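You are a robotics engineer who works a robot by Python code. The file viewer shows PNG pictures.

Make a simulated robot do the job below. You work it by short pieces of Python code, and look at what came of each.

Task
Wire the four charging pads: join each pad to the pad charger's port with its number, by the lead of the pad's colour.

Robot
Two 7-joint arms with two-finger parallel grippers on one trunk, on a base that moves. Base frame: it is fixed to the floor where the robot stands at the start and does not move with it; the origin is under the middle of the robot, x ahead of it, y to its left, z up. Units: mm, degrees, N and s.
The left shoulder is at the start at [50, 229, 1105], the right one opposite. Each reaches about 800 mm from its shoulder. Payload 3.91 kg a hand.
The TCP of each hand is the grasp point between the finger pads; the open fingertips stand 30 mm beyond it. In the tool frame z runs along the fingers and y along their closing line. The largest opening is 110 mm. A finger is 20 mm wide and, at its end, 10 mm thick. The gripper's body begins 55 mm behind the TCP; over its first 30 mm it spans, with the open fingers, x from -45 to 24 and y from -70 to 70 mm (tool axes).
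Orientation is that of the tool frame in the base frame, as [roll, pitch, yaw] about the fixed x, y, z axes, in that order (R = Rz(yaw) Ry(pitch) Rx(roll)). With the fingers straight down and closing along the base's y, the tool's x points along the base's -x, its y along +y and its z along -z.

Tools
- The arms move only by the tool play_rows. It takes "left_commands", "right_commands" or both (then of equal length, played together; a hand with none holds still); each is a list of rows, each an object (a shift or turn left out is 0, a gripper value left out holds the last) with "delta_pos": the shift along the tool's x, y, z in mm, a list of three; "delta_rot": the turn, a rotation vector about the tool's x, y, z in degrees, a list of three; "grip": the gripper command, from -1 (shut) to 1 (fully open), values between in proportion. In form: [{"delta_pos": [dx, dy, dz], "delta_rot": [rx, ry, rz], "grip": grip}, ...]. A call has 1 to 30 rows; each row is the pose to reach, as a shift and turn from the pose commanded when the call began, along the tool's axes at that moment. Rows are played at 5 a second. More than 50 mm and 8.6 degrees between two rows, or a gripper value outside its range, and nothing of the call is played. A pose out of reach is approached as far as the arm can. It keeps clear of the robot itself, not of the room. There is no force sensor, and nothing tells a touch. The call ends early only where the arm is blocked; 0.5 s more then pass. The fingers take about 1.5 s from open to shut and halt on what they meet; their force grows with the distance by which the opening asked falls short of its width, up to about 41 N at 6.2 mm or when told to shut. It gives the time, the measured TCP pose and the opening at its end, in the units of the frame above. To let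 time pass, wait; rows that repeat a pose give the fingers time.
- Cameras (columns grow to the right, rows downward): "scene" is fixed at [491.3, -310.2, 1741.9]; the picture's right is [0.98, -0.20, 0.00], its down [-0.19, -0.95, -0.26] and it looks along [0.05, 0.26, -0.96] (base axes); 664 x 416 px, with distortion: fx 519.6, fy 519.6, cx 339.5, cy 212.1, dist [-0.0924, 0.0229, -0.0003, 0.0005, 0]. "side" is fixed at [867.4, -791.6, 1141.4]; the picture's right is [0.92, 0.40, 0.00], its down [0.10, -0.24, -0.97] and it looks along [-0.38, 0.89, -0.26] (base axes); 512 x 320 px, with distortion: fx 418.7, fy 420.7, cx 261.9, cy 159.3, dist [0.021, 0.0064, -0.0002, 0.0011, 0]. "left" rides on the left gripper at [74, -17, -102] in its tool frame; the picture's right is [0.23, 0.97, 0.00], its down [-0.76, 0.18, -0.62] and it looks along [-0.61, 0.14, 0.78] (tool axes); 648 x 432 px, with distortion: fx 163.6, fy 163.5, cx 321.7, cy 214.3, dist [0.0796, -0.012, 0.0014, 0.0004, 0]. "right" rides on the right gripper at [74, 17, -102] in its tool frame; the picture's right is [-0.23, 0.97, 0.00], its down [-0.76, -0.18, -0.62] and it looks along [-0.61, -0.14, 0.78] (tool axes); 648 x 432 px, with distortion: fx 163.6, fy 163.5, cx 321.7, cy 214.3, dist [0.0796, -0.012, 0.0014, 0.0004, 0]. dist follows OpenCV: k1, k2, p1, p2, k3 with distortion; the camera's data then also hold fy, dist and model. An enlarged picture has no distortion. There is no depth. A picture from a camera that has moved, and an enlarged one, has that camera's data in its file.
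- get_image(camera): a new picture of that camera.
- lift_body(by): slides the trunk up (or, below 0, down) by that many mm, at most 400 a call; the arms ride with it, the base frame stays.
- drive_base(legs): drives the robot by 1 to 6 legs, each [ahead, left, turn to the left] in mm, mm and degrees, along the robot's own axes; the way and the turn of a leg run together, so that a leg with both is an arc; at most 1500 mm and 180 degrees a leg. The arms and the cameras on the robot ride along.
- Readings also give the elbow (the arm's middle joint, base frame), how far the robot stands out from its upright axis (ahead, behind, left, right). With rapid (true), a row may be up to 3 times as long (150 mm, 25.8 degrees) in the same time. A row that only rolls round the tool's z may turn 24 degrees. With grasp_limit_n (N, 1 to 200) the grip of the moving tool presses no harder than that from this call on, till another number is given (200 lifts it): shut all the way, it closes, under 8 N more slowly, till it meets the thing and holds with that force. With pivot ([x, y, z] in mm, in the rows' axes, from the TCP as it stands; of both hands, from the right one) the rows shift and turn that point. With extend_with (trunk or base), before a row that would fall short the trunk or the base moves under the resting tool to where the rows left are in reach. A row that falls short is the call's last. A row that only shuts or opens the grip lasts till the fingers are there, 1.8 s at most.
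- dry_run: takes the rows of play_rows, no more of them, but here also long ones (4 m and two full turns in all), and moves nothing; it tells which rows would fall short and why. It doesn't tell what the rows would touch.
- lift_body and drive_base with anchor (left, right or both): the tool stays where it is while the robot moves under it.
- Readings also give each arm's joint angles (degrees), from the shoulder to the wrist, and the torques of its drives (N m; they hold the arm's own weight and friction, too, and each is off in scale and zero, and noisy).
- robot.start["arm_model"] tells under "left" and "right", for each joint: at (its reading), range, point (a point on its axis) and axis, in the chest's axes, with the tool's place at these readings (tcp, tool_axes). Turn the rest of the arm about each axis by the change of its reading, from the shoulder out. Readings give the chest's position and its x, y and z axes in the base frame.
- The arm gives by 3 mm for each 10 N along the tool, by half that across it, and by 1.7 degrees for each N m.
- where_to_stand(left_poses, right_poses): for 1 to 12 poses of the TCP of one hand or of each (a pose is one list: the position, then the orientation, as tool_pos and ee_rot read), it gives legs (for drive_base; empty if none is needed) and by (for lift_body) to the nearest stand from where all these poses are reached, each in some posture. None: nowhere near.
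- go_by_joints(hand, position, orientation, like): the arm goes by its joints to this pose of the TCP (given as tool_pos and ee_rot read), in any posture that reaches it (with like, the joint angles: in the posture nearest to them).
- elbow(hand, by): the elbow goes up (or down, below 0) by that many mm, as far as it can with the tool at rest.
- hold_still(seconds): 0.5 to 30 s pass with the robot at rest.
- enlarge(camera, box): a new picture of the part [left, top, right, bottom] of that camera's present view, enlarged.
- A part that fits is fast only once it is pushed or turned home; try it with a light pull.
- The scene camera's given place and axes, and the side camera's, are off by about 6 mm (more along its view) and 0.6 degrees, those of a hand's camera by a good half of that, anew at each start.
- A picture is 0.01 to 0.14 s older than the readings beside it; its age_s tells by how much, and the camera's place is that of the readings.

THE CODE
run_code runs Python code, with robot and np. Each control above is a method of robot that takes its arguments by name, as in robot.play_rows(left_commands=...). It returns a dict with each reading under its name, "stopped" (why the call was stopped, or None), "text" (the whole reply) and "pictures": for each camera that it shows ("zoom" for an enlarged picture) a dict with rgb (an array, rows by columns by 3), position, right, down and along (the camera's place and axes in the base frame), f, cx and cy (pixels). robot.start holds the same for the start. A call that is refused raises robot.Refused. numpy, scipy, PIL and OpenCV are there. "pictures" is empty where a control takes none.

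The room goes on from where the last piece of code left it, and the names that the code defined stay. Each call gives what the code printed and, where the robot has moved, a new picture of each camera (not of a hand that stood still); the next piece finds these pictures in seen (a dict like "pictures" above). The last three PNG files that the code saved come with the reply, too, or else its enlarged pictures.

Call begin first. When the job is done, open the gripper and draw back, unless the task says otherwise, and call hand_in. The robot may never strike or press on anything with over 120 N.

Request:
begin()

```text
The code runs in /workdir/runs/start0.
time_s: 0.0
left_tool_pos: [507.1, 141.7, 1124.4]
left_ee_rot: [-179.9, 0.1, -180.0]
left_width: 110.0
left_joint angles: [110.5, 26.6, -83.1, 74.4, -75.9, 110.0, -128.5]
left_joint torques: [13.63, 0.86, 4.46, -0.79, -0.06, 0.05, 0.1]
left_elbow: [314.6, 351.3, 1206.4]
right_tool_pos: [392.6, -276.5, 1152.1]
right_ee_rot: [-180.0, 0.0, 179.9]
right_width: 109.9
right_joint angles: [-18.1, 136.1, 37.8, 100.9, -45.3, 91.5, -145.5]
right_joint torques: [8.27, 4.74, 4.12, -3.75, 0.18, 0.04, 0.02]
right_elbow: [137.5, -437.0, 1320.3]
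trunk travel left (down, up): [-325.0, 178.0]
robot x, y, heading: [-1.3, -1.3, -0.1]
stands out: [555.0, 295.0, 416.0, 510.0]
chest position: [0.2, -0.0, 1105.3]
chest axes: [[1.0, 0.0, 0.0], [0.0, 1.0, 0.0], [0.0, 0.0, 1.0]]
at 0 s; pictures: scene, right, left, side
```

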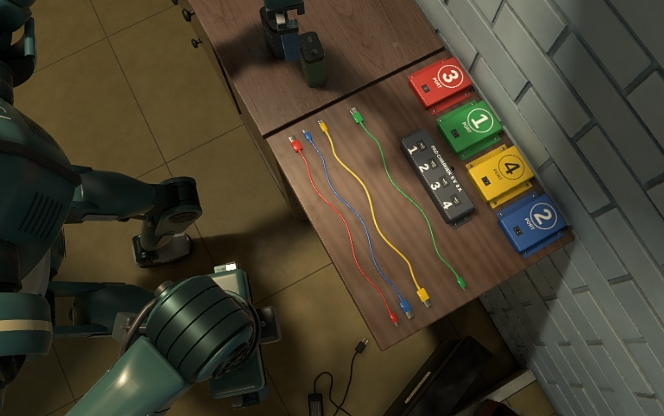

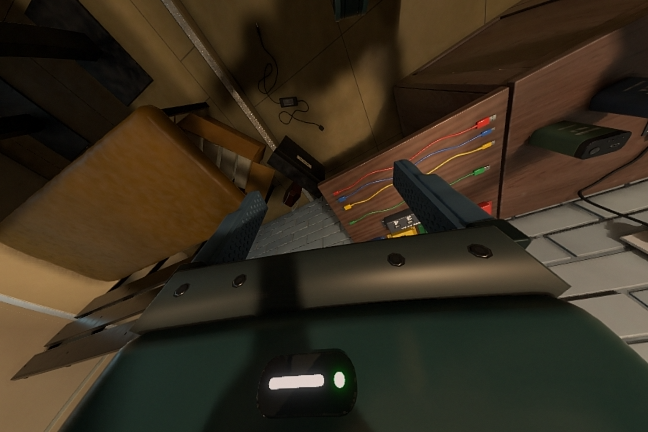

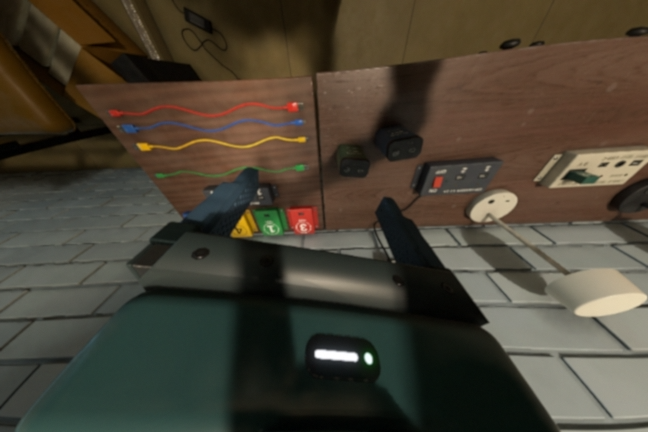

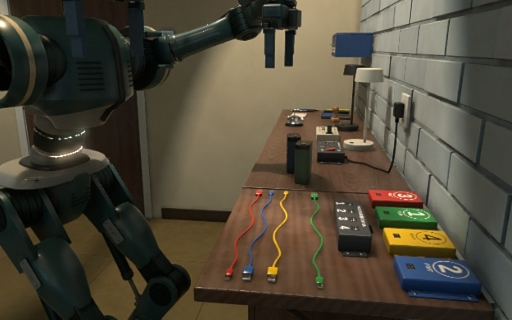

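```python
print(robot.start.keys())
for k,v in robot.start.items():
    if k not in ('pictures',): print(k, v)
for k,p in robot.start['pictures'].items():
    print(k,{a:b for a,b in p.items() if a!='rgb'})
r=robot.enlarge(camera='scene',box=[390,40,590,270])
print({a:b for a,b in r['pictures']['zoom'].items() if a!='rgb'}, r['pictures']['zoom']['rgb'].shape)
r=robot.enlarge(camera='scene',box=[275,90,385,170])
r=robot.enlarge(camera='scene',box=[375,260,485,340])
```

```text
dict_keys(['stopped', 'text', 'time_s', 'left_tool_pos', 'left_ee_rot', 'left_width', 'left_joint angles', 'left_joint torques', 'left_elbow', 'right_tool_pos', 'right_ee_rot', 'right_width', 'right_joint angles', 'right_joint torques', 'right_elbow', 'trunk travel left (down, up)', 'robot x, y, heading', 'stands out', 'chest position', 'chest axes', 'pictures', 'arm_model'])
stopped None
text time_s: 0.0
left_tool_pos: [507.1, 141.7, 1124.4]
left_ee_rot: [-179.9, 0.1, -180.0]
left_width: 110.0
left_joint angles: [110.5, 26.6, -83.1, 74.4, -75.9, 110.0, -128.5]
left_joint torques: [13.63, 0.86, 4.46, -0.79, -0.06, 0.05, 0.1]
left_elbow: [314.6, 351.3, 1206.4]
right_tool_pos: [392.6, -276.5, 1152.1]
right_ee_rot: [-180.0, 0.0, 179.9]
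right_width: 109.9
right_joint angles: [-18.1, 136.1, 37.8, 100.9, -45.3, 91.5, -145.5]
right_joint torques: [8.27, 4.74, 4.12, -3.75, 0.18, 0.04, 0.02]
right_elbow: [137.5, -437.0, 1320.3]
trunk travel left (down, up): [-325.0, 178.0]
robot x, y, heading: [-1.3, -1.3, -0.1]
stands out: [555.0, 295.0, 416.0, 510.0]
chest position: [0.2, -0.0, 1105.3]
chest axes: [[1.0, 0.0, 0.0], [0.0, 1.0, 0.0], [0.0, 0.0, 1.0]]
time_s 0.0
left_tool_pos [507.1, 141.7, 1124.4]
left_ee_rot [-179.9, 0.1, -180.0]
left_width 110.0
left_joint angles [110.5, 26.6, -83.1, 74.4, -75.9, 110.0, -128.5]
left_joint torques [13.63, 0.86, 4.46, -0.79, -0.06, 0.05, 0.1]
left_elbow [314.6, 351.3, 1206.4]
right_tool_pos [392.6, -276.5, 1152.1]
right_ee_rot [-180.0, 0.0, 179.9]
right_width 109.9
right_joint angles [-18.1, 136.1, 37.8, 100.9, -45.3, 91.5, -145.5]
right_joint torques [8.27, 4.74, 4.12, -3.75, 0.18, 0.04, 0.02]
right_elbow [137.5, -437.0, 1320.3]
trunk travel left (down, up) [-325.0, 178.0]
robot x, y, heading [-1.3, -1.3, -0.1]
stands out [555.0, 295.0, 416.0, 510.0]
chest position [0.2, -0.0, 1105.3]
chest axes [[1.0, 0.0, 0.0], [0.0, 1.0, 0.0], [0.0, 0.0, 1.0]]
arm_model {'left': {'at': [110.52, 26.57, -83.11, 74.38, -75.89, 109.99, -128.53], 'range': [[-66.0, 170.0], [-23.0, 147.0], [-147.0, 147.0], [2.0, 144.0], [-164.0, 164.0], [-115.0, 115.0], [-172.0, 172.0]], 'point': [[50.0, 164.6, 0.0], [50.0, 229.0, 0.0], [127.9, 270.6, 29.2], [317.1, 349.9, 102.6], [387.5, 292.8, 140.0], [506.9, 142.9, 209.9], [507.0, 142.9, 154.9]], 'axis': [[0.0, -1.0, 0.0], [-0.3506, 0.0, 0.9365], [-0.8376, -0.4473, -0.3135], [0.3983, -0.1072, -0.911], [-0.5856, 0.7347, -0.3425], [0.7818, 0.6235, 0.0008], [-0.0011, 0.0, 1.0]], 'slides': [False, False, False, False, False, False, False], 'tcp': [507.1, 142.9,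 19.9], 'tool_axes': [[-1.0, -0.0007, -0.0011], [-0.0007, 1.0, 0.0], [0.0011, 0.0, -1.0]]}, 'right': {'at': [-18.12, 136.09, 37.83, 100.92, -45.35, 91.47, -145.54], 'range': [[-66.0, 170.0], [-23.0, 147.0], [-147.0, 147.0], [2.0, 144.0], [-164.0, 164.0], [-115.0, 115.0], [-172.0, 172.0]], 'point': [[50.0, -164.6, 0.0], [50.0, -229.0, 0.0], [70.8, -293.5, 63.7], [137.1, -435.2, 215.4], [224.0, -392.9, 232.0], [392.2, -277.6, 237.3], [392.2, -277.5, 182.3]], 'axis': [[0.0, -1.0, 0.0], [-0.9504, 0.0, 0.311], [0.224, -0.6936, 0.6847], [-0.4126, 0.569, 0.7114], [0.8245, 0.5652, 0.0262], [-0.5654, 0.8248, 0.0003], [0.0003, 0.0006, -1.0]], 'slides': [False, False, False, False, False, False, False], 'tcp': [392.3, -277.4, 47.3], 'tool_axes': [[-1.0, 0.0005, -0.0003], [0.0005, 1.0, 0.0006], [0.0003, 0.0006, -1.0]]}}
scene {'position': array([ 491.3, -310.2, 1741.9]), 'right': array([ 0.9798, -0.2   ,  0.    ]), 'down': array([-0.193 , -0.9453, -0.263 ]), 'along': array([ 0.0526,  0.2577, -0.9648]), 'f': 519.6, 'cx': 339.5, 'cy': 212.1, 'fy': 519.6, 'dist': array([-0.0924,  0.0229, -0.0003,  0.0005,  0.    ]), 'model': 'radial', 'age_s': 0.092}
right {'position': array([ 319.2, -260.8, 1253.7]), 'right': array([0.2268, 0.9739, 0.0018]), 'down': array([ 0.7616, -0.1785,  0.6231]), 'along': array([ 0.6072, -0.1399, -0.7822]), 'f': 163.6, 'cx': 321.7, 'cy': 214.3, 'fy': 163.5, 'dist': array([ 0.0796, -0.012 ,  0.0014,  0.0004,  0.    ]), 'model': 'radial', 'age_s': 0.017}
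left {'position': array([ 434.6,  125.4, 1226.4]), 'right': array([-2.273e-01,  9.738e-01, -5.000e-04]), 'down': array([0.7613, 0.178 , 0.6235]), 'along': array([ 0.6072,  0.1414, -0.7818]), 'f': 163.6, 'cx': 321.7, 'cy': 214.3, 'fy': 163.5, 'dist': array([ 0.0796, -0.012 ,  0.0014,  0.0004,  0.    ]), 'model': 'radial', 'age_s': 0.026}
side {'position': array([ 867.4, -791.6, 1141.4]), 'right': array([0.9178, 0.3971, 0.    ]), 'down': array([ 0.1019, -0.2354, -0.9665]), 'along': array([-0.3838,  0.8871, -0.2565]), 'f': 418.7, 'cx': 261.9, 'cy': 159.3, 'fy': 420.7, 'dist': array([ 0.021 ,  0.0064, -0.0002,  0.0011,  0.    ]), 'model': 'radial', 'age_s': 0.101}
{'position': array([ 491.3, -310.2, 1741.9]), 'right': array([ 0.9798, -0.2   ,  0.    ]), 'down': array([-0.193 , -0.9453, -0.263 ]), 'along': array([ 0.0526,  0.2577, -0.9648]), 'f': 911.6, 'cx': 61.2, 'cy': 311.1, 'age_s': 0.092} (415, 664, 3)
at 0 s; pictures: 002_zoom.png, 003_zoom.png, 004_zoom.png
```

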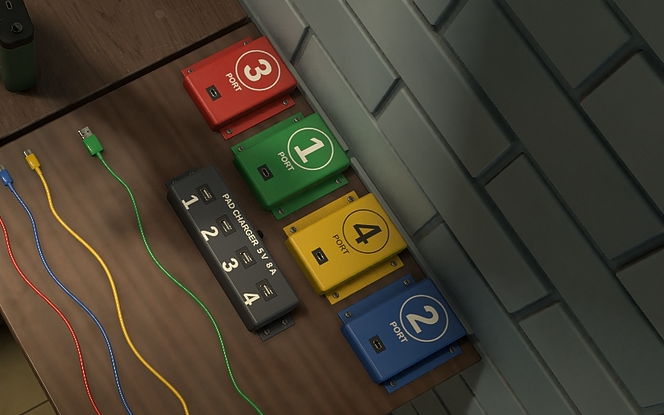

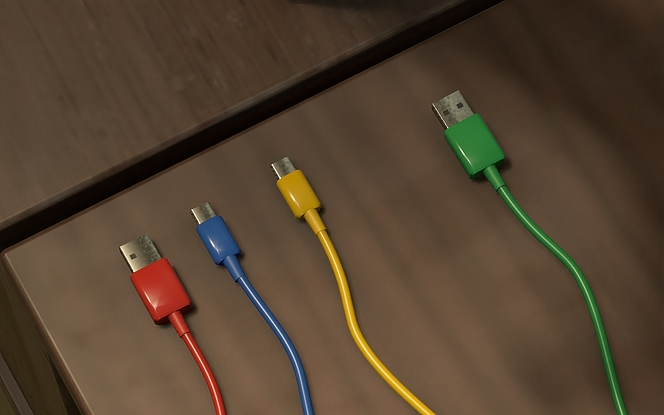

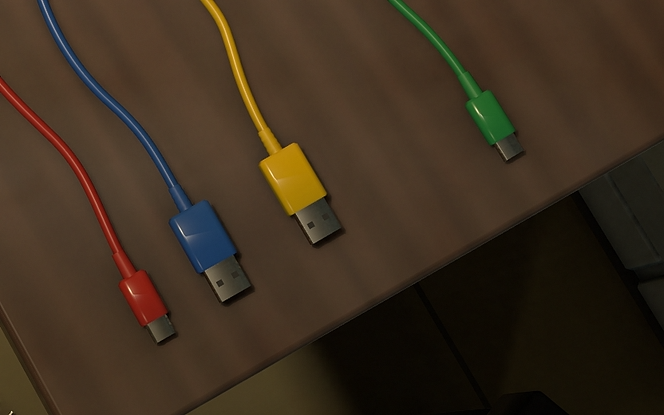

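```python
r=robot.enlarge(camera='scene',box=[400,130,480,180])
r=robot.enlarge(camera='scene',box=[410,170,490,220])
r=robot.enlarge(camera='scene',box=[415,75,505,145])
```

```text
at 0 s; pictures: 005_zoom.png, 006_zoom.png, 007_zoom.png
```

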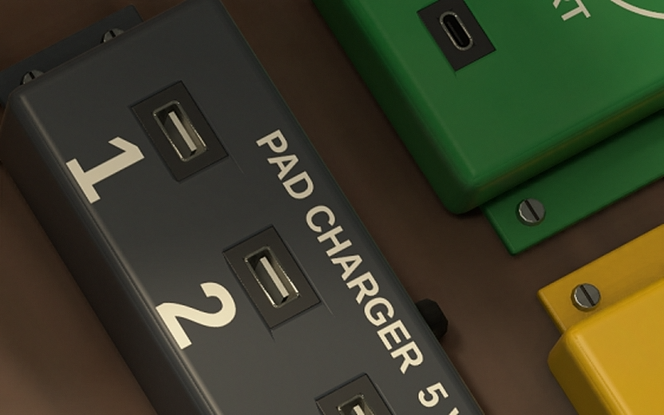

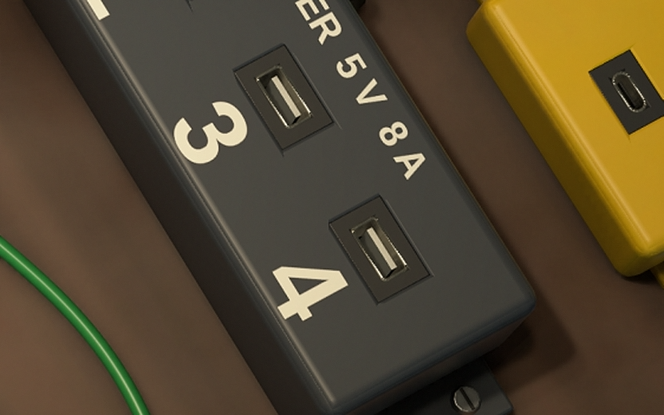

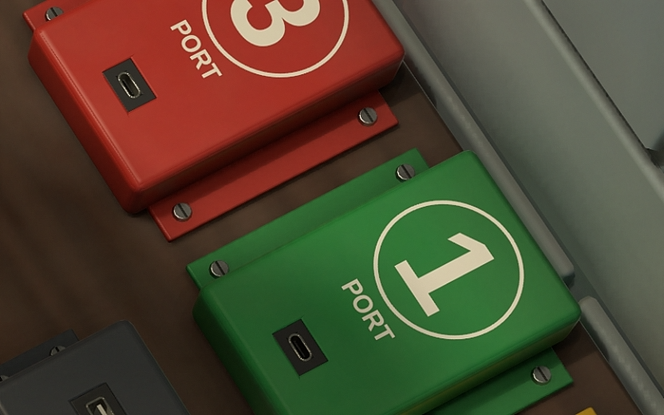

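```python
r=robot.enlarge(camera='scene',box=[465,165,555,245])
r=robot.enlarge(camera='side',box=[320,180,490,310])
r=robot.enlarge(camera='side',box=[210,235,335,305])
```

```text
at 0 s; pictures: 008_zoom.png, 009_zoom.png, 010_zoom.png
```

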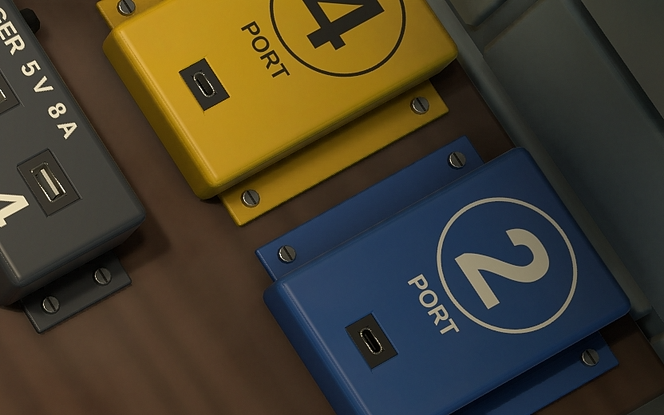

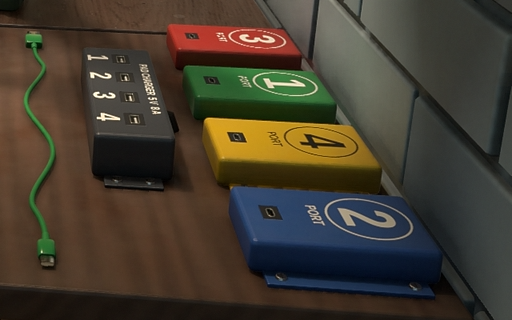

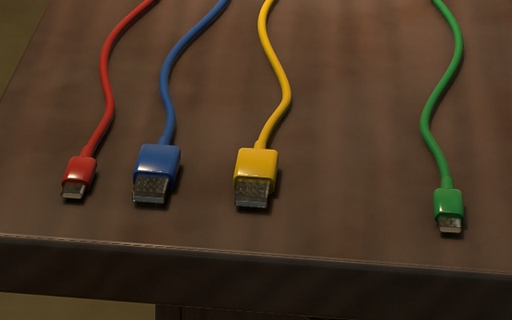

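```python
import cv2
from PIL import Image, ImageDraw
from scipy.spatial.transform import Rotation as Rot, Slerp
from scipy.optimize import least_squares
np.set_printoptions(precision=2,suppress=True,linewidth=150)
def camR(p): 
    M=np.array([p['right'],p['down'],p['along']],float).T
    U,_,V=np.linalg.svd(M); return U@V
def ray(p,uv):
    K=np.array([[p['f'],0,p['cx']],[0,p.get('fy',p['f']),p['cy']],[0,0,1.]])
    d=np.array(p.get('dist',np.zeros(5)),float)
    xy=cv2.undistortPointsIter(np.array([[uv]],float),K,d,None,None,(3,100,1e-9))[0,0]
    v=camR(p)@np.array([xy[0],xy[1],1.]); return np.array(p['position'],float),v/np.linalg.norm(v)
def proj(p,X):
    K=np.array([[p['f'],0,p['cx']],[0,p.get('fy',p['f']),p['cy']],[0,0,1.]])
    d=np.array(p.get('dist',np.zeros(5)),float)
    Xc=(np.atleast_2d(X)-p['position'])@camR(p)
    return cv2.projectPoints(Xc.astype(float),np.zeros(3),np.zeros(3),K,d)[0][:,0].squeeze()
def tri(rays):
    A=np.zeros((3,3));b=np.zeros(3)
    for o,d in rays:
        M=np.eye(3)-np.outer(d,d);A+=M;b+=M@o
    X=np.linalg.solve(A,b)
    return X,[round(float(np.linalg.norm(np.cross(X-o,d))),2) for o,d in rays]
def onz(p,uv,z):
    o,d=ray(p,uv);return o+d*(z-o[2])/d[2]
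def zoom(cam,box):
    return robot.enlarge(camera=cam,box=[int(b) for b in box])['pictures']['zoom']
S0=robot.start['pictures']
zs=zoom('scene',[390,40,590,270]); zd=zoom('side',[320,180,490,310])
pts={'A1':((205,194),(121,59)),'A2':((225,226),(124,77)),'A3':((246,257),(129,97)),'A4':((266,289),(134,119)),
'Cr':((213,92),(198,37)),'Cg':((265,172),(211,80)),'Cy':((320,256),(236,137)),'Cb':((377,344),(269,212))}
for k,(a,b) in pts.items(): print(k,tri([ray(zs,a),ray(zd,b)]))
z1=zoom('side',[235,262,290,290])
z2=zoom('scene',[390,282,440,325])
z3=zoom('scene',[285,100,370,160])
```

```text
A1 (array([714.19,  27.77, 832.26]), [3.82, 3.82])
A2 (array([725.52, -12.29, 832.94]), [4.33, 4.33])
A3 (array([737.93, -50.53, 832.99]), [4.97, 4.97])
A4 (array([749.43, -88.58, 832.69]), [5.08, 5.08])
Cr (array([758.37, 152.48, 816.48]), [1.99, 1.99])
Cg (array([786.7 ,  44.25, 819.51]), [4.87, 4.87])
Cy (array([818.45, -61.33, 819.93]), [5.39, 5.39])
Cb (array([ 849.73, -165.89,  820.14]), [5.62, 5.62])
at 0 s; pictures: 013_zoom.png, 014_zoom.png, 015_zoom.png
```

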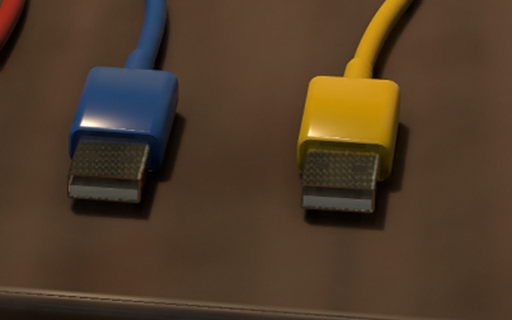

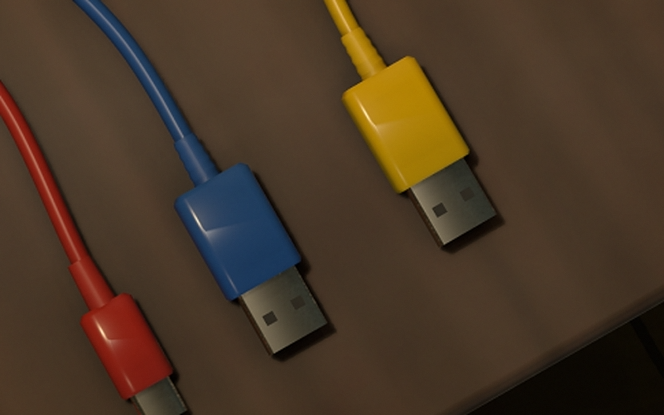

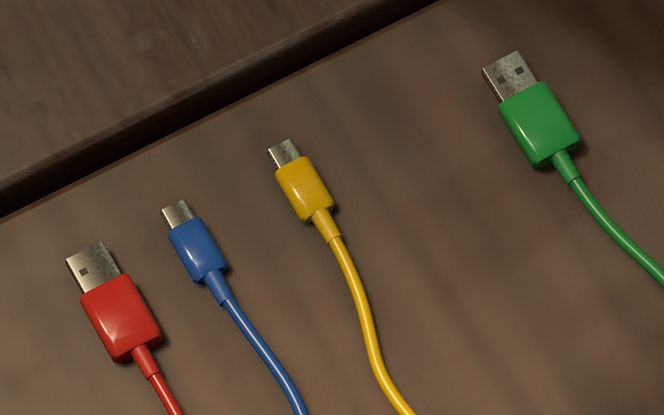

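```python
sc,sd=S0['scene'],S0['side']
for k,(a,b) in {'corner':((381,351),(195,288)),'seam_front':((265,138),(242,188)),'redC':((395,324),(228,278)),'greenC':((464,289),(320,287)),'redA':((292,137),(260,190))}.items():
    print(k,tri([ray(sc,a),ray(sd,b)]))
th=np.radians(16.5); Xt=np.array([np.cos(th),np.sin(th),0]); Yt=np.array([-np.sin(th),np.cos(th),0]); Z=np.array([0,0,1.])
for k,uv in {'corner':(381,351),'seam_front':(265,138),'seam_back':(446,48),'corner_back':(574,238),'redA':(296,145),'blueC':(307,134),'yelC':(323,126),'grA':(357,117),'redC':(393,318),'blueA':(404,303),'yelA':(423,295),'grC':(461,283)}.items():
    P=onz(sc,uv,795); print(k,P,'table coords',P@Xt,P@Yt)
for k,(a,b) in pts.items():
    P=tri([ray(zs,a),ray(zd,b)])[0]; print(k,P@Xt,P@Yt,P[2])
z1=zoom('side',[225,0,325,75])
z1=zoom('side',[30,0,130,100])
z1=zoom('scene',[180,240,320,416])
```

```text
corner (array([ 560.85, -323.9 ,  799.85]), [3.3, 3.3])
seam_front (array([425.27, 115.56, 799.88]), [5.0, 5.0])
redC (array([ 594.8 , -283.2 ,  802.24]), [3.73, 3.73])
greenC (array([ 730.82, -247.89,  800.81]), [4.64, 4.64])
redA (array([478.5 , 105.24, 804.98]), [3.96, 3.96])
corner [ 563.91 -322.04  795.  ] table coords 449.2268029733824 -468.94341036687655
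seam_front [429.19 120.59 795.  ] table coords 445.75994043182953 -6.274677426930685
seam_back [832.79 247.26 795.  ] table coords 868.7242136373002 0.5545370055750773
corner_back [ 968.64 -196.26  795.  ] table coords 873.0125336448684 -463.28596980641834
redA [486.57  93.49 795.  ] table coords 493.0910387777845 -48.55173383225002
blueC [512.   112.15 795.  ] table coords 522.7719817809838 -37.8846862039175
yelC [546.25 122.69 795.  ] table coords 558.5977888259413 -37.50596224086911
grA [616.42 128.34 795.  ] table coords 627.490604301383 -52.015655381343066
redC [ 597.66 -269.86  795.  ] table coords 496.4027306885037 -428.4959923439956
blueA [ 623.18 -247.75  795.  ] table coords 527.1550193043885 -414.5432853958417
yelA [ 660.4  -240.74  795.  ] table coords 564.832863784643 -418.3912778309652
grC [ 734.12 -233.8   795.  ] table coords 637.4885651599006 -432.6779798826032
A1 692.6630947418928 -176.20942125790475 832.2635170774606
A2 692.1497100226202 -217.84210640748108 832.9370274278903
A3 693.1895500800182 -258.0327925925047 832.9939805001798
A4 693.4091718689347 -297.78671499715836 832.6930345452027
Cr 770.4442786080385 -69.19164359218422 816.4847346617362
Cg 766.8679365956165 -181.00593355550618 819.511556586586
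Cy 767.3250069871932 -291.2509136268144 819.9323384850444
Cb 767.6219173174982 -400.3987662370858 820.1366451876675
at 0 s; pictures: 016_zoom.png, 017_zoom.png, 018_zoom.png
```

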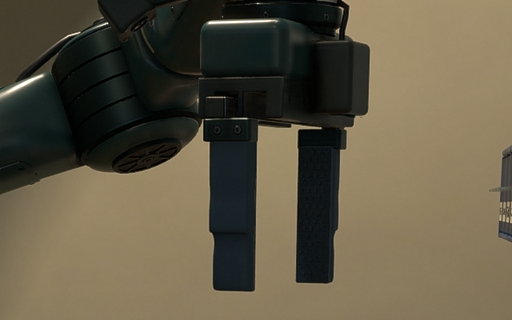

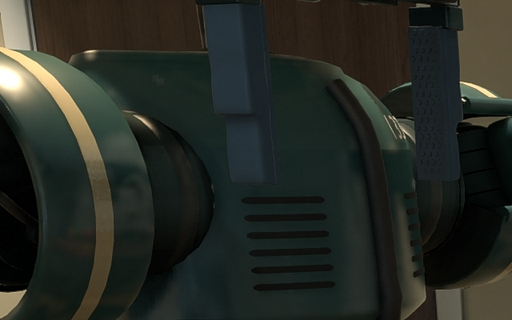

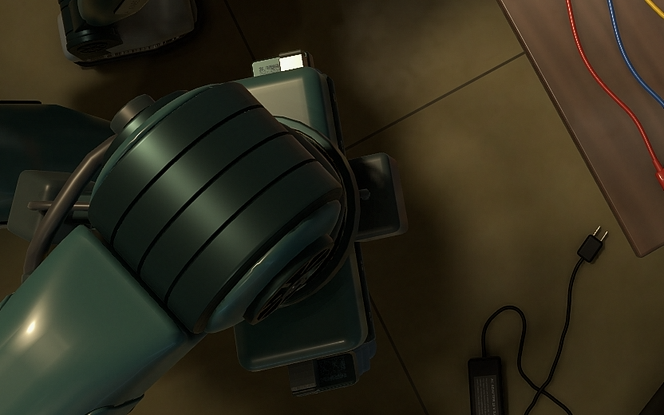

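```python
print('foot',onz(sc,(192,245),30),onz(sc,(192,245),30)@Xt)
print('knee',tri([ray(sc,(201,200)),ray(sd,(191,283))]))
AM=robot.start['arm_model']
def fk(hand,q,allp=False):
    m=AM[hand];T=np.eye(4);P=[]
    for i in range(7):
        a=np.array(m['axis'][i]);a=a/np.linalg.norm(a);p=np.array(m['point'][i])
        P.append(T[:3,:3]@p+T[:3,3])
        R=Rot.from_rotvec(a*np.radians(q[i]-m['at'][i])).as_matrix()
        Ti=np.eye(4);Ti[:3,:3]=R;Ti[:3,3]=p-R@p;T=T@Ti
    pos=T[:3,:3]@np.array(m['tcp'])+T[:3,3];R=T[:3,:3]@np.array(m['tool_axes']).T
    return (pos,R,np.array(P)) if allp else (pos,R)
print(fk('left',[0,0,0,0,0,0,0],True))
print(fk('right',[0,0,0,0,0,0,0],True))
z1=zoom('side',[0,120,260,320])
z1=zoom('side',[180,0,340,100])
z1=zoom('scene',[0,100,300,400])
```

```text
foot [ 72.43 133.78  30.  ] 107.4469178246306
knee (array([225.44, 138.39, 468.26]), [9.41, 9.41])
(array([  49.89,  229.01, -799.95]), array([[-1.,  0.,  0.],
       [ 0.,  1.,  0.],
       [-0.,  0., -1.]]), array([[  50.  ,  164.6 ,    0.  ],
       [  50.  ,  229.  ,    0.  ],
       [  50.04,  229.  ,  -93.01],
       [  70.04,  229.02, -309.98],
       [  49.99,  228.94, -405.96],
       [  49.96,  229.03, -609.95],
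       [  49.93,  229.  , -664.95]]))
(array([  49.95, -228.97, -799.99]), array([[-1.,  0., -0.],
       [ 0.,  1.,  0.],
       [ 0.,  0., -1.]]), array([[  50.  , -164.6 ,    0.  ],
       [  50.  , -229.  ,    0.  ],
       [  49.96, -229.01,  -93.01],
       [  69.96, -228.93, -310.01],
       [  49.91, -228.94, -406.  ],
       [  49.94, -228.93, -609.99],
       [  49.91, -228.99, -664.99]]))
at 0 s; pictures: 019_zoom.png, 020_zoom.png, 021_zoom.png
```

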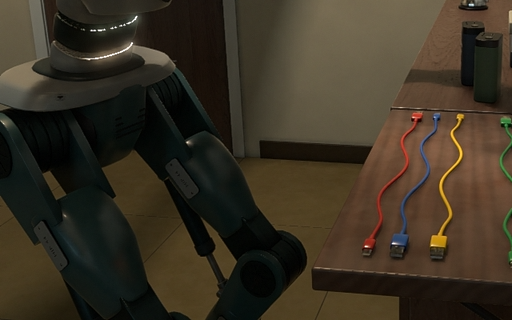

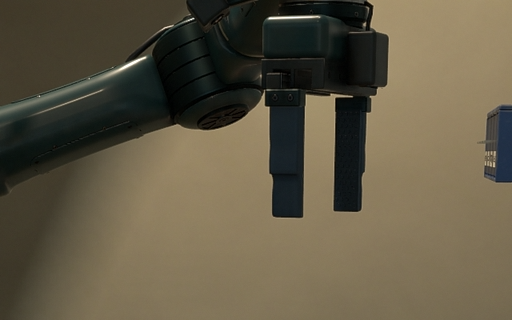

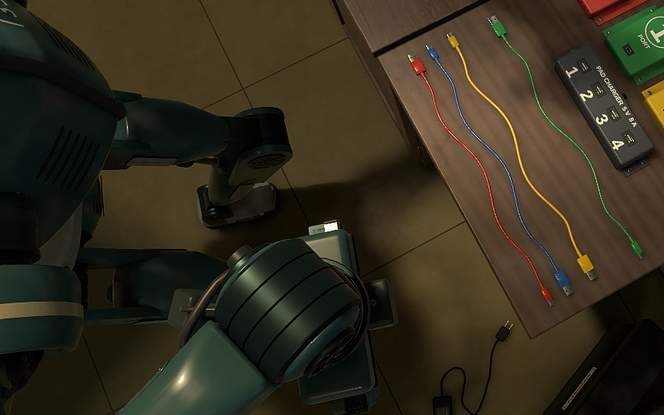

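```python
RT=np.array([Xt,Yt,Z]).T   # table->base
def toolR(u,v,a):
    u=np.array(u,float);v=np.array(v,float);a=np.radians(a)
    z=u*np.sin(a)-v*np.cos(a);x=u*np.cos(a)+v*np.sin(a)
    return np.array([x,np.cross(z,x),z]).T
_pre={}
for h in ('left','right'):
    m=AM[h];_pre[h]=([np.array(a)/np.linalg.norm(a) for a in m['axis']],[np.array(p) for p in m['point']],np.array(m['at']),np.array(m['range']))
def rod(a,t):
    K=np.array([[0,-a[2],a[1]],[a[2],0,-a[0]],[-a[1],a[0],0]]);return np.eye(3)+np.sin(t)*K+(1-np.cos(t))*K@K
def fkJ(h,q):
    A,Pp,at,rg=_pre[h];R=np.eye(3);t=np.zeros(3);ax=[];ps=[]
    for i in range(7):
        ax.append(R@A[i]);ps.append(R@Pp[i]+t)
        Ri=rod(A[i],np.radians(q[i]-at[i]));t=R@(Pp[i]-Ri@Pp[i])+t;R=R@Ri
    pos=R@np.array(AM[h]['tcp'])+t;Rr=R@np.array(AM[h]['tool_axes']).T
    ax=np.array(ax);ps=np.array(ps)
    J=np.vstack([np.cross(ax,pos-ps).T/300,ax.T]);return pos,Rr,J,ps
def ik(h,p,R,q0,it=80,ns=0.15):
    rg=_pre[h][3];q=np.array(q0,float);mid=rg.mean(1);hw=(rg[:,1]-rg[:,0])/2
    for k in range(it):
        pos,Rr,J,ps=fkJ(h,q)
        e=np.r_[(p-pos)/300,Rot.from_matrix(R@Rr.T).as_rotvec()]
        Jp=J.T@np.linalg.inv(J@J.T+1e-4*np.eye(6));g=-((q-mid)/hw)**5*ns*(k<it-10)
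        dq=Jp@e+(np.eye(7)-Jp@J)@g;dq*=min(1,0.4/np.abs(dq).max())
        q=np.clip(q+np.degrees(dq),rg[:,0],rg[:,1])
    pos,Rr,J,ps=fkJ(h,q)
    err=np.linalg.norm(p-pos)+5*np.degrees(np.linalg.norm(Rot.from_matrix(R@Rr.T).as_rotvec()))
    return q,err,np.minimum(q-rg[:,0],rg[:,1]-q).min(),ps
rng=np.random.default_rng(0)
def iks(h,p,R,n=10):
    rg=_pre[h][3];out=[]
    for i in range(n):
        q,e,m,ps=ik(h,p,R,rg[:,0]+(rg[:,1]-rg[:,0])*rng.uniform(.15,.85,7))
        if e<1 and not any(np.abs(q-o[0]).max()<20 for o in out): out.append((q,m,ps))
    return sorted(out,key=lambda o:-o[1])
def tcp_for(tip,R): return np.array(tip,float)-30*R[:,2]
poses={'gC_red':((496,-428,808),toolR((0,-1,0),Z,55)),'gC_green':((637,-433,808),toolR((0,-1,0),Z,55)),
'gC_blue':((523,-38,808),toolR((0,1,0),Z,55)),
'iC_red':((767,-69,830),toolR(-Z,(-1,0,0),55)),'iC_green':((767,-181,830),toolR(-Z,(-1,0,0),55)),'iC_yel':((767,-291,830),toolR(-Z,(-1,0,0),55)),'iC_blue':((767,-400,830),toolR(-Z,(-1,0,0),55)),
'iA_1':((693,-176,845),toolR(-Z,(1,0,0),60)),'iA_4':((693,-298,845),toolR(-Z,(1,0,0),60))}
ch=np.array([180,-235,1105.])
for k,(tip,R) in poses.items():
    for h in('left','right'):
        o=iks(h,tcp_for(tip,R)-ch,R,8)
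        print(k,h,[(np.round(q).astype(int).tolist(),int(m),np.round(ps[3]+ch).astype(int).tolist()) for q,m,ps in o[:2]])
```

```text
gC_red left [([38, 11, -70, 106, -127, 52, -14], 34, [423, 36, 865]), ([90, 5, -123, 106, 9, -13, -101], 23, [540, 2, 1095])]
gC_red right [([97, 4, -131, 110, 96, -103, 12], 11, [539, -471, 1131]), ([97, 4, -131, 110, -85, 103, -168], 4, [540, -472, 1130])]
gC_green left [([60, 7, -79, 76, -90, 40, -39], 30, [499, 14, 951]), ([87, 3, -119, 76, -22, 16, -73], 25, [539, -8, 1078])]
gC_green right [([93, 6, -127, 81, -96, 107, 164], 7, [540, -479, 1107]), ([92, 6, -127, 81, 83, -107, -16], 7, [540, -480, 1106])]
gC_blue left []
gC_blue right [([41, 10, -70, 101, -122, 51, -18], 33, [436, -500, 875]), ([91, 4, -124, 101, 9, -7, -100], 23, [541, -468, 1101])]
iC_red left [([70, 40, -81, 99, 43, -71, 64], 43, [468, 176, 1023]), ([86, 39, -101, 99, -130, 62, -107], 33, [481, 175, 1082])]
iC_red right [([71, -21, -79, 46, 33, -76, 69], 1, [498, -334, 1018])]
iC_green left [([60, 19, -67, 91, 30, -85, 62], 30, [493, 76, 961]), ([44, 9, -45, 91, 13, -92, 44], 23, [456, 26, 895])]
iC_green right [([90, 1, -108, 75, -123, 67, -93], 24, [540, -451, 1097]), ([56, -3, -60, 75, 16, -88, 58], 20, [490, -431, 939])]
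iC_yel left [([66, 1, -75, 75, 31, -83, 69], 24, [516, -18, 986]), ([90, 1, -108, 75, -122, 67, -93], 23, [540, -21, 1097])]
iC_yel right [([67, 21, -77, 91, 36, -81, 68], 34, [504, -558, 993]), ([43, 7, -42, 91, 11, -92, 42], 22, [451, -489, 888])]
iC_blue left [([75, -21, -86, 46, 40, -74, 72], 2, [504, -133, 1032]), ([84, -21, -104, 46, -121, 67, -102], 1, [510, -136, 1072])]
iC_blue right [([65, 39, -75, 99, 41, -74, 61], 40, [463, -643, 1004]), ([84, 39, -99, 99, -131, 64, -108], 33, [480, -646, 1075])]
iA_1 left [([86, -3, -102, 28, -66, 107, 32], 8, [537, -42, 1079]), ([83, -3, -89, 28, 101, -110, -147], 4, [536, -41, 1067])]
iA_1 right []
iA_4 left []
iA_4 right [([83, -2, -88, 29, 100, -110, -147], 4, [537, -434, 1066])]
at 0 s; pictures: none, as the robot has not moved
```

```python
for k,uv in {'adapter':(316,402),'cable':(320,375),'plug':(362,346),'case':(400,390)}.items(): print(k,onz(sc,uv,10)@RT)
for k,uv in {'seat1':(150,105),'seat2':(245,195),'seat3':(110,280),'seat4':(0,240)}.items(): print(k,onz(S0['right'],uv,460)@RT)
for k,uv in {'back1':(130,330),'back2':(15,378)}.items(): print(k,onz(S0['right'],uv,850)@RT)
print('lamp',tri([ray(sd,(369,76)),ray(S0['left'],(598,293))])[0]@RT)
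print('bank',tri([ray(sd,(303,144)),ray(sc,(312,46))])[0]@RT)
```

```text
adapter [ 244.75 -537.32   10.  ]
cable [ 294.72 -469.28   10.  ]
plug [ 457.45 -452.39   10.  ]
case [ 498.43 -631.12   10.  ]
seat1 [ -10.94 -958.29  460.  ]
seat2 [ 450.41 -955.32  460.  ]
seat3 [  525.66 -2446.69   460.  ]
seat4 [  -23.7  -2460.99   460.  ]
back1 [  707.61 -1907.08   850.  ]
back2 [  779.73 -3894.55   850.  ]
lamp [ 794.76  473.08 1051.71]
bank [590.4   70.55 900.23]
at 0 s; pictures: none, as the robot has not moved
```

```python
r=robot.lift_body(by=60)
tg=RT@np.array([180,-215,0])
r=robot.drive_base(legs=[[0,float(tg[1]),0],[float(tg[0])-60,0,0],[0,0,16.5],[62,-18,0]])
print(r['text'])
```

```text
time_s: 6.2
left_tool_pos: [685.8, 124.2, 1185.0]
left_ee_rot: [179.9, -0.1, -163.4]
left_width: 110.0
left_joint angles: [110.4, 26.6, -83.0, 74.4, -76.0, 110.0, -128.5]
left_joint torques: [13.43, 0.84, 3.83, -1.24, -0.09, 0.1, 0.02]
left_elbow: [447.6, 271.0, 1267.2]
right_tool_pos: [694.6, -311.2, 1213.0]
right_ee_rot: [-180.0, -0.1, -163.4]
right_width: 109.9
right_joint angles: [-18.2, 136.0, 37.9, 100.9, -45.4, 91.5, -145.5]
right_joint torques: [8.03, 4.58, 4.27, -3.93, 0.22, 0.07, -0.01]
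right_elbow: [494.6, -530.7, 1381.1]
trunk travel left (down, up): [-385.0, 118.0]
robot x, y, heading: [237.3, -156.4, 16.5]
stands out: [555.0, 295.0, 416.0, 510.0]
chest position: [240.7, -155.9, 1164.8]
chest axes: [[0.9587, 0.2844, -0.0005], [-0.2844, 0.9587, 0.0003], [0.0006, -0.0001, 1.0]]
at 6 s; pictures: scene, right, left, side
```

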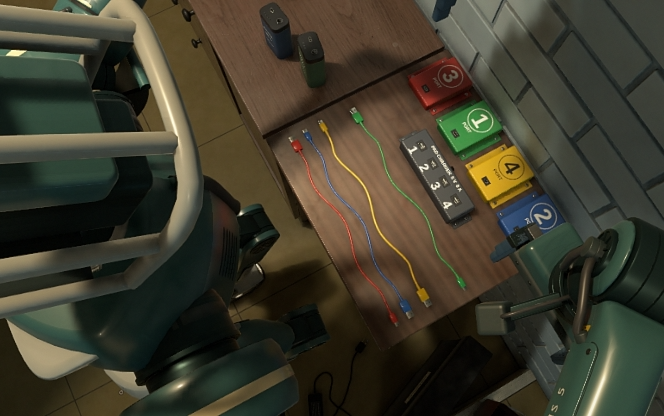

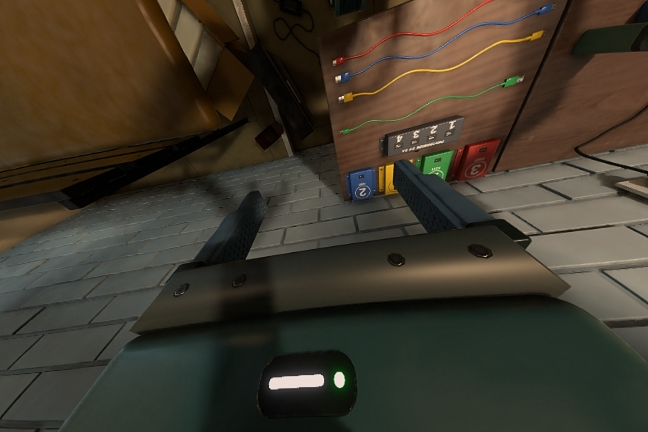

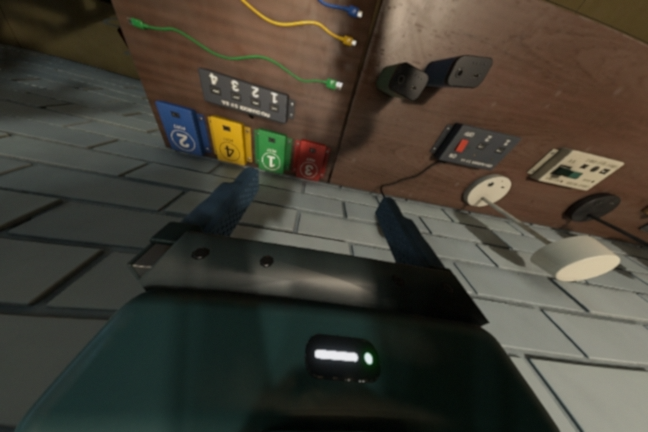

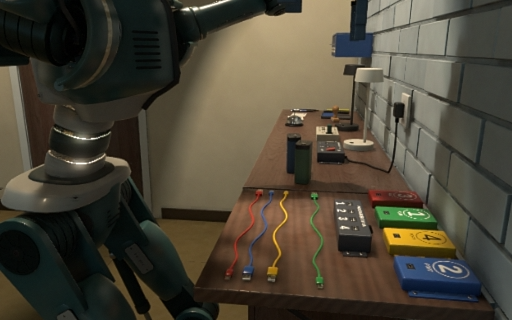

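```python
LAST=r
def meas(h,r=None):
    r=r or LAST
    return np.array(r[h+'_tool_pos'])@RT, RT.T@Rot.from_euler('xyz',r[h+'_ee_rot'],degrees=True).as_matrix()
CMD={h:meas(h) for h in('left','right')}
def rotdiff(Ra,Rb): return np.degrees(Rot.from_matrix(Ra@Rb.T).as_rotvec())
def path(h,wps,step=35,astep=7,piv=30):
    p0,R0=CMD[h];out=[]
    for p1,R1 in wps:
        p1=np.array(p1,float)
        a0=p0+piv*R0[:,2];a1=p1+piv*R1[:,2]
        rv=Rot.from_matrix(R1@R0.T).as_rotvec()
        n=int(max(1,np.ceil(np.linalg.norm(a1-a0)/step),np.ceil(np.degrees(np.linalg.norm(rv))/astep)))
        for i in range(1,n+1):
            R=Rot.from_rotvec(rv*i/n).as_matrix()@R0
            out.append((a0+(a1-a0)*i/n-piv*R[:,2],R))
        p0,R0=p1,R1
    return out
def torows(h,ps,grip=None):
    p0,R0=CMD[h];rows=[]
    for p,R in ps:
        d={'delta_pos':[float(x) for x in R0.T@(p-p0)],'delta_rot':[float(x) for x in np.degrees(Rot.from_matrix(R0.T@R).as_rotvec())]}
        if grip is not None:d['grip']=float(grip)
        rows.append(d)
    return rows
def status(h):
    p,R=meas(h);pc,Rc=CMD[h]
    print(h,'tip',p+30*R[:,2],'err',p-pc,'rot err',rotdiff(R,Rc),'w',LAST[h+'_width'],'q',np.round(LAST[h+'_joint angles']).astype(int),'elb',np.round(np.array(LAST[h+'_elbow'])@RT),'chest z',LAST['chest position'][2])
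def go(h,wps,grip=None,step=35,astep=7,hold=0,quiet=False,**kw):
    global LAST
    ps=path(h,wps,step,astep);ps+= [ps[-1]]*hold
    for i in range(0,len(ps),30):
        c=ps[i:i+30]
        r=robot.play_rows(**{h+'_commands':torows(h,c,grip)},**kw);LAST=r
        if r['stopped']:
            print('STOPPED',r['stopped']);print(r['text'][:400]);CMD[h]=meas(h);status(h);return False
        CMD[h]=c[-1]
    if not quiet:status(h)
    return True
def dry(h,wps):
    ps=path(h,wps,120,20)
    r=robot.dry_run(**{h+'_commands':torows(h,ps[:30])});print(r['text'])
def grip(h,w,**kw):
    global LAST
    g=-1 if w<=0 else w/55-1
    LAST=robot.play_rows(**{h+'_commands':[{'grip':g}]},**kw);print(h,'width',LAST[h+'_width'],LAST['stopped'])
def T(p):  # picture in table frame
    q=dict(p)
    for k in('position','right','down','along'):q[k]=np.array(p[k])@RT
    return q
Rdown=toolR(-Z,(-1,0,0),90)
print(Rdown)
go('right',[((760,-260,1100),Rdown),((760,-255,900),Rdown)])
print(LAST['text']); print(LAST['pictures'].keys())
```

```text
[[-1.  0.  0.]
 [ 0.  1. -0.]
 [-0.  0. -1.]]
right tip [ 670.5  -375.84 1123.9 ] err [ -89.55 -120.9   253.9 ] rot err [ 0.1 -0.1 -0.1] w 109.9 q [ -66  147   88   85  -71  102 -126] elb [ 485. -600. 1272.] chest z 1164.1
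time_s: 7.9
left_tool_pos: [684.8, 125.6, 1183.6]
left_ee_rot: [179.9, 0.0, -163.4]
left_width: 110.0
left_joint angles: [110.5, 26.6, -83.0, 74.3, -76.0, 110.1, -128.5]
left_joint torques: [13.83, 0.08, 4.25, -0.93, -0.05, 0.15, -0.02]
left_elbow: [446.0, 270.0, 1264.3]
right_tool_pos: [749.6, -170.0, 1153.9]
right_ee_rot: [179.9, 0.1, -163.6]
right_width: 109.9
right_joint angles: [-66.3, 146.8, 88.1, 85.3, -70.9, 102.5, -126.0]
right_joint torques: [14.11, 0.18, 5.41, -1.81, 0.19, 0.09, 0.03]
right_elbow: [635.2, -437.9, 1272.5]
right hand out of reach, approached as far as the arm can: row 6 (row 6: joint 1, 2 at its end (1 is at the shoulder); short by 28.0 mm and 0.0 degrees)
right joints allow a turn about the tool's z of: [300.0, -40.0]
trunk travel left (down, up): [-385.0, 118.0]
robot x, y, heading: [237.6, -156.4, 16.5]
stands out: [555.0, 295.0, 416.0, 445.0]
chest position: [238.3, -156.1, 1164.1]
chest axes: [[0.9587, 0.2844, 0.0004], [-0.2844, 0.9587, -0.0001], [-0.0004, 0.0, 1.0]]
dict_keys([])
at 8 s; pictures: scene, right, side
```

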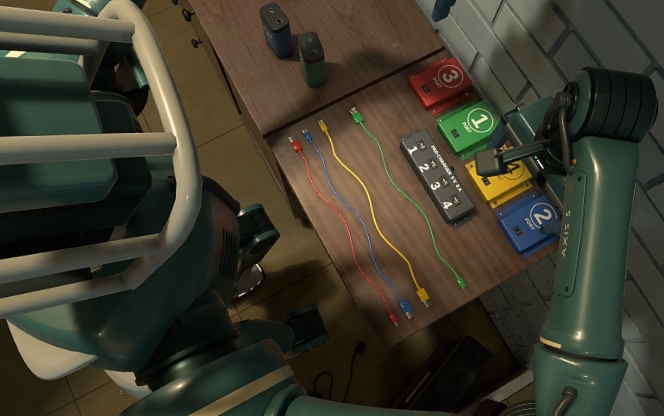

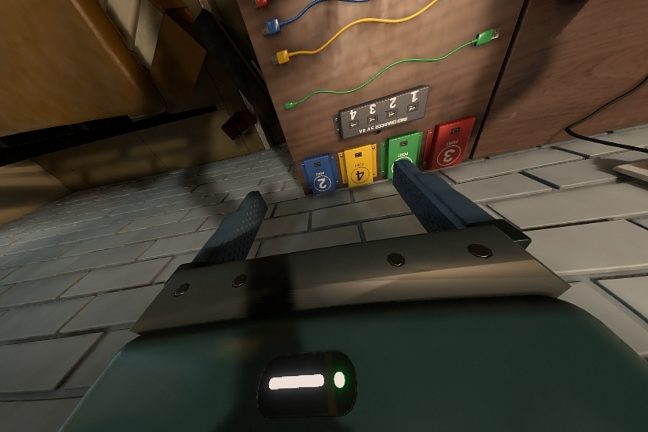

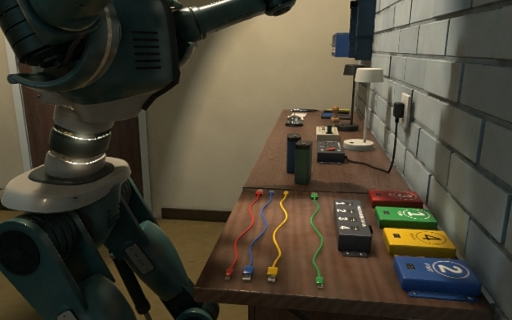

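```python
def go(h,wps,grip=None,step=35,astep=7,hold=0,quiet=False,**kw):
    global LAST
    ps=path(h,wps,step,astep);ps+= [ps[-1]]*hold
    for i in range(0,len(ps),30):
        c=ps[i:i+30]
        r=robot.play_rows(**{h+'_commands':torows(h,c,grip)},**kw);LAST=r
        bad=[l for l in r['text'].split('\n') if 'out of reach' in l or 'short by' in l or 'blocked' in l]
        if r['stopped'] or bad:
            print('STOPPED',r['stopped'],bad);CMD[h]=meas(h);status(h);return False
        CMD[h]=c[-1]
    if not quiet:status(h)
    return True
def chest(): return np.array(LAST['chest position'])@RT
def gj(h,p,R,like=None):
    global LAST
    kw={} if like is None else {'like':[float(x) for x in like]}
    LAST=robot.go_by_joints(hand=h,position=[float(x) for x in RT@np.array(p,float)],orientation=[float(x) for x in Rot.from_matrix(RT@R).as_euler('xyz',degrees=True)],**kw)
    CMD[h]=(np.array(p,float),R);print(LAST['stopped']);status(h)
def show_iks(h,p,R,n=12):
    o=iks(h,np.array(p,float)-chest(),R,n)
    for q,m,ps in o: print(np.round(q).astype(int).tolist(),int(m),'elb',np.round(ps[3]+chest()).astype(int).tolist())
    return o
CMD['right']=meas('right')
go('right',[((600,-480,1160),Rdown)])
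Ri=toolR(-Z,(-1,0,0),55)
print(chest())
show_iks('right',(620,-480,1080),Ri)
print(); show_iks('right',(760,-255,900),Rdown)
```

```text
right tip [ 600.6  -477.63 1130.2 ] err [0.55 2.26 0.2 ] rot err [ 0.2 -0.1  0.2] w 109.9 q [ -43  128   64  103  -61   96 -134] elb [ 380. -678. 1304.] chest z 1163.7
[ 184.66 -217.4  1163.7 ]
[-22, 125, 28, 131, -99, 52, -110] 12 elb [322, -694, 1331]
[98, 70, -82, 131, -109, 83, -118] 12 elb [356, -732, 1182]
[90, 70, -74, 131, 70, -85, 61] 12 elb [359, -731, 1170]

[81, 6, -89, 53, 83, -85, 47] 29 elb [542, -460, 1118]
[84, 6, -95, 53, -91, 82, -133] 29 elb [543, -459, 1132]
at 9 s; pictures: scene, right, side
```

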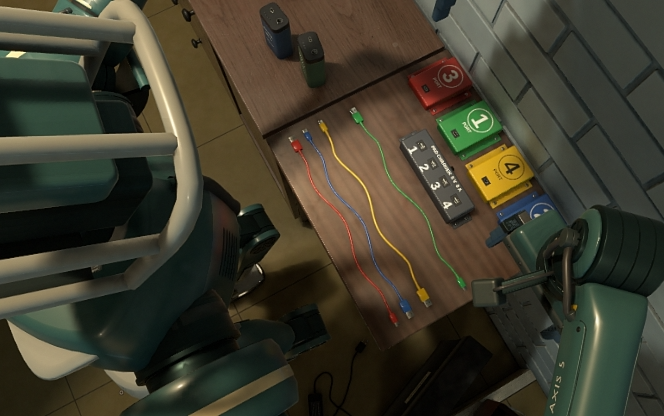

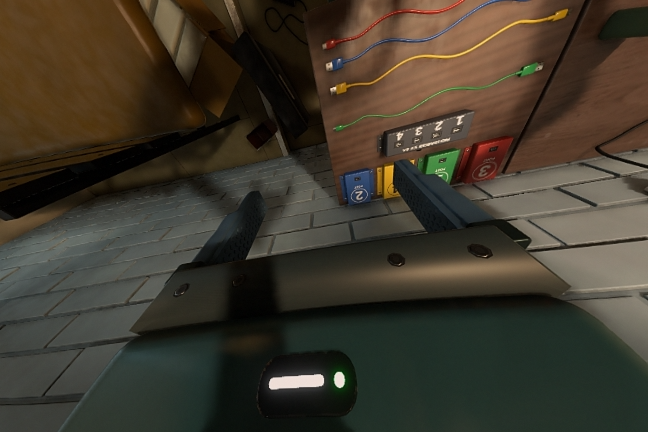

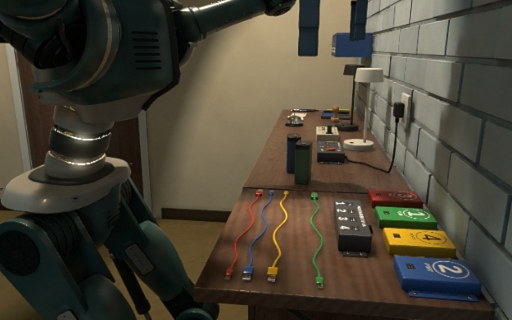

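```python
o=show_iks('right',(600,-480,1050),Rdown)
like=[q for q,m,ps in o if q[0]>40 and q[5]>0][0]
gj('right',(600,-480,1050),Rdown,like)
```

```text
[105, 60, -94, 112, 100, -96, 52] 19 elb [402, -704, 1207]
[-40, 131, 41, 112, 116, -74, 45] 16 elb [383, -674, 1315]
Traceback (most recent call last):
  File "code12", line 3, in <module>
    like=[q for q,m,ps in o if q[0]>40 and q[5]>0][0]
         ~~~~~~~~~~~~~~~~~~~~~~~~~~~~~~~~~~~~~~~~~^^^
IndexError: list index out of range
at 9 s; pictures: none, as the robot has not moved
```

```python
q,e,m,ps=ik('right',np.array((600,-480,1030))-chest(),Rdown,[105,60,-94,112,-80,96,-128]);print(q,e,m)
gj('right',(600,-480,1030),Rdown,q)
```

```text
[ 104.09   60.15  -96.46  112.77  -81.33   92.65 -127.58] 2.109947353547336e-13 22.354663320389463
None
right tip [ 601.26 -481.02  999.5 ] err [ 1.26 -0.97 -0.5 ] rot err [-0.1  0.  -0. ] w 109.9 q [ 100   60  -92  113  -83   95 -127] elb [ 405. -706. 1195.] chest z 1163.3
at 14 s; pictures: scene, right, side
```

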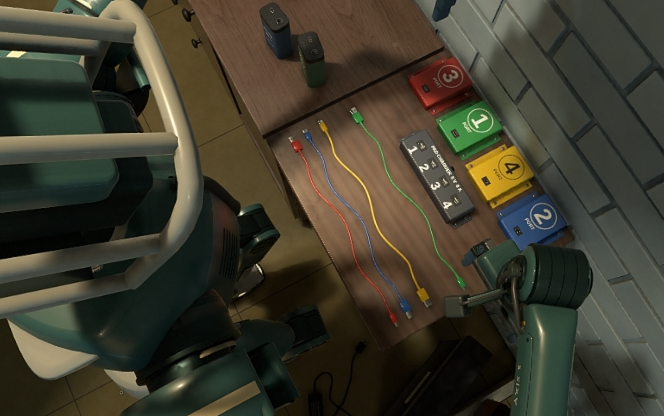

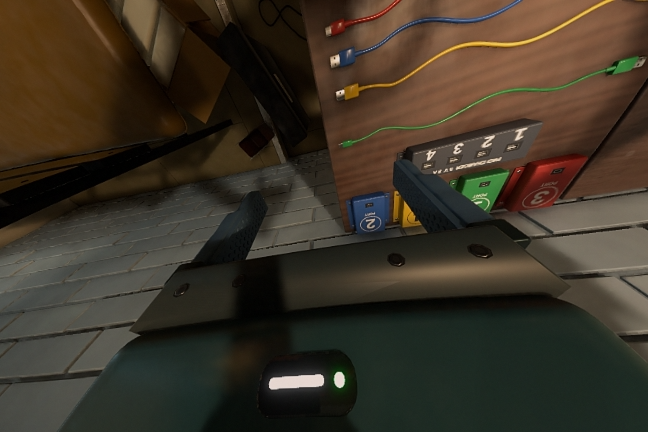

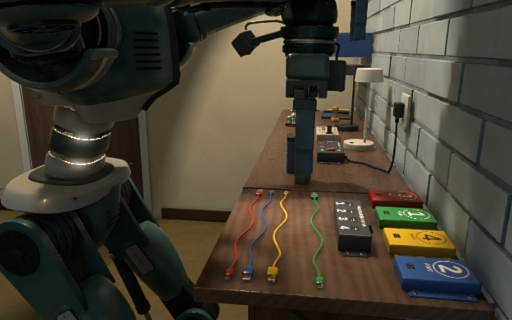

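```python
def zoomT(cam,box): return T(zoom(cam,box))
def cur(cam): return T(robot.get_image(camera=cam)['pictures'][cam])
def zat(cam,X,half=None,p=None):
    p=p or cur(cam);uv=proj(p,np.array(X,float));H,W=p['rgb'].shape[:2]
    half=half or W/12;hh=half*H/W
    u=np.clip(uv[0],half,W-half);v=np.clip(uv[1],hh,H-hh)
    return zoomT(cam,[round(u-half),round(v-hh),round(u+half),round(v+hh)])
zp=zoomT('side',[200,0,400,170]);Image.fromarray(zp['rgb']).save('a.png')
go('right',[((760,-275,960),Rdown),((765,-275,885),Rdown)])
za=zat('right',(693,-258,833),54);Image.fromarray(za['rgb']).save('b.png')
zb=zat('right',(693,-237,833),120);Image.fromarray(zb['rgb']).save('c.png')
print(za['position'],za['f'])
```

```text
right tip [ 766.75 -276.19  853.9 ] err [ 1.75 -1.14 -1.1 ] rot err [-0.1  0.  -0. ] w 109.9 q [  83    8  -97   52  -90   80 -135] elb [ 544. -469. 1124.] chest z 1164.7
[ 692.48 -257.16  985.8 ] 1012.6
at 17 s; pictures: scene, right, side, a.png, b.png, c.png
```

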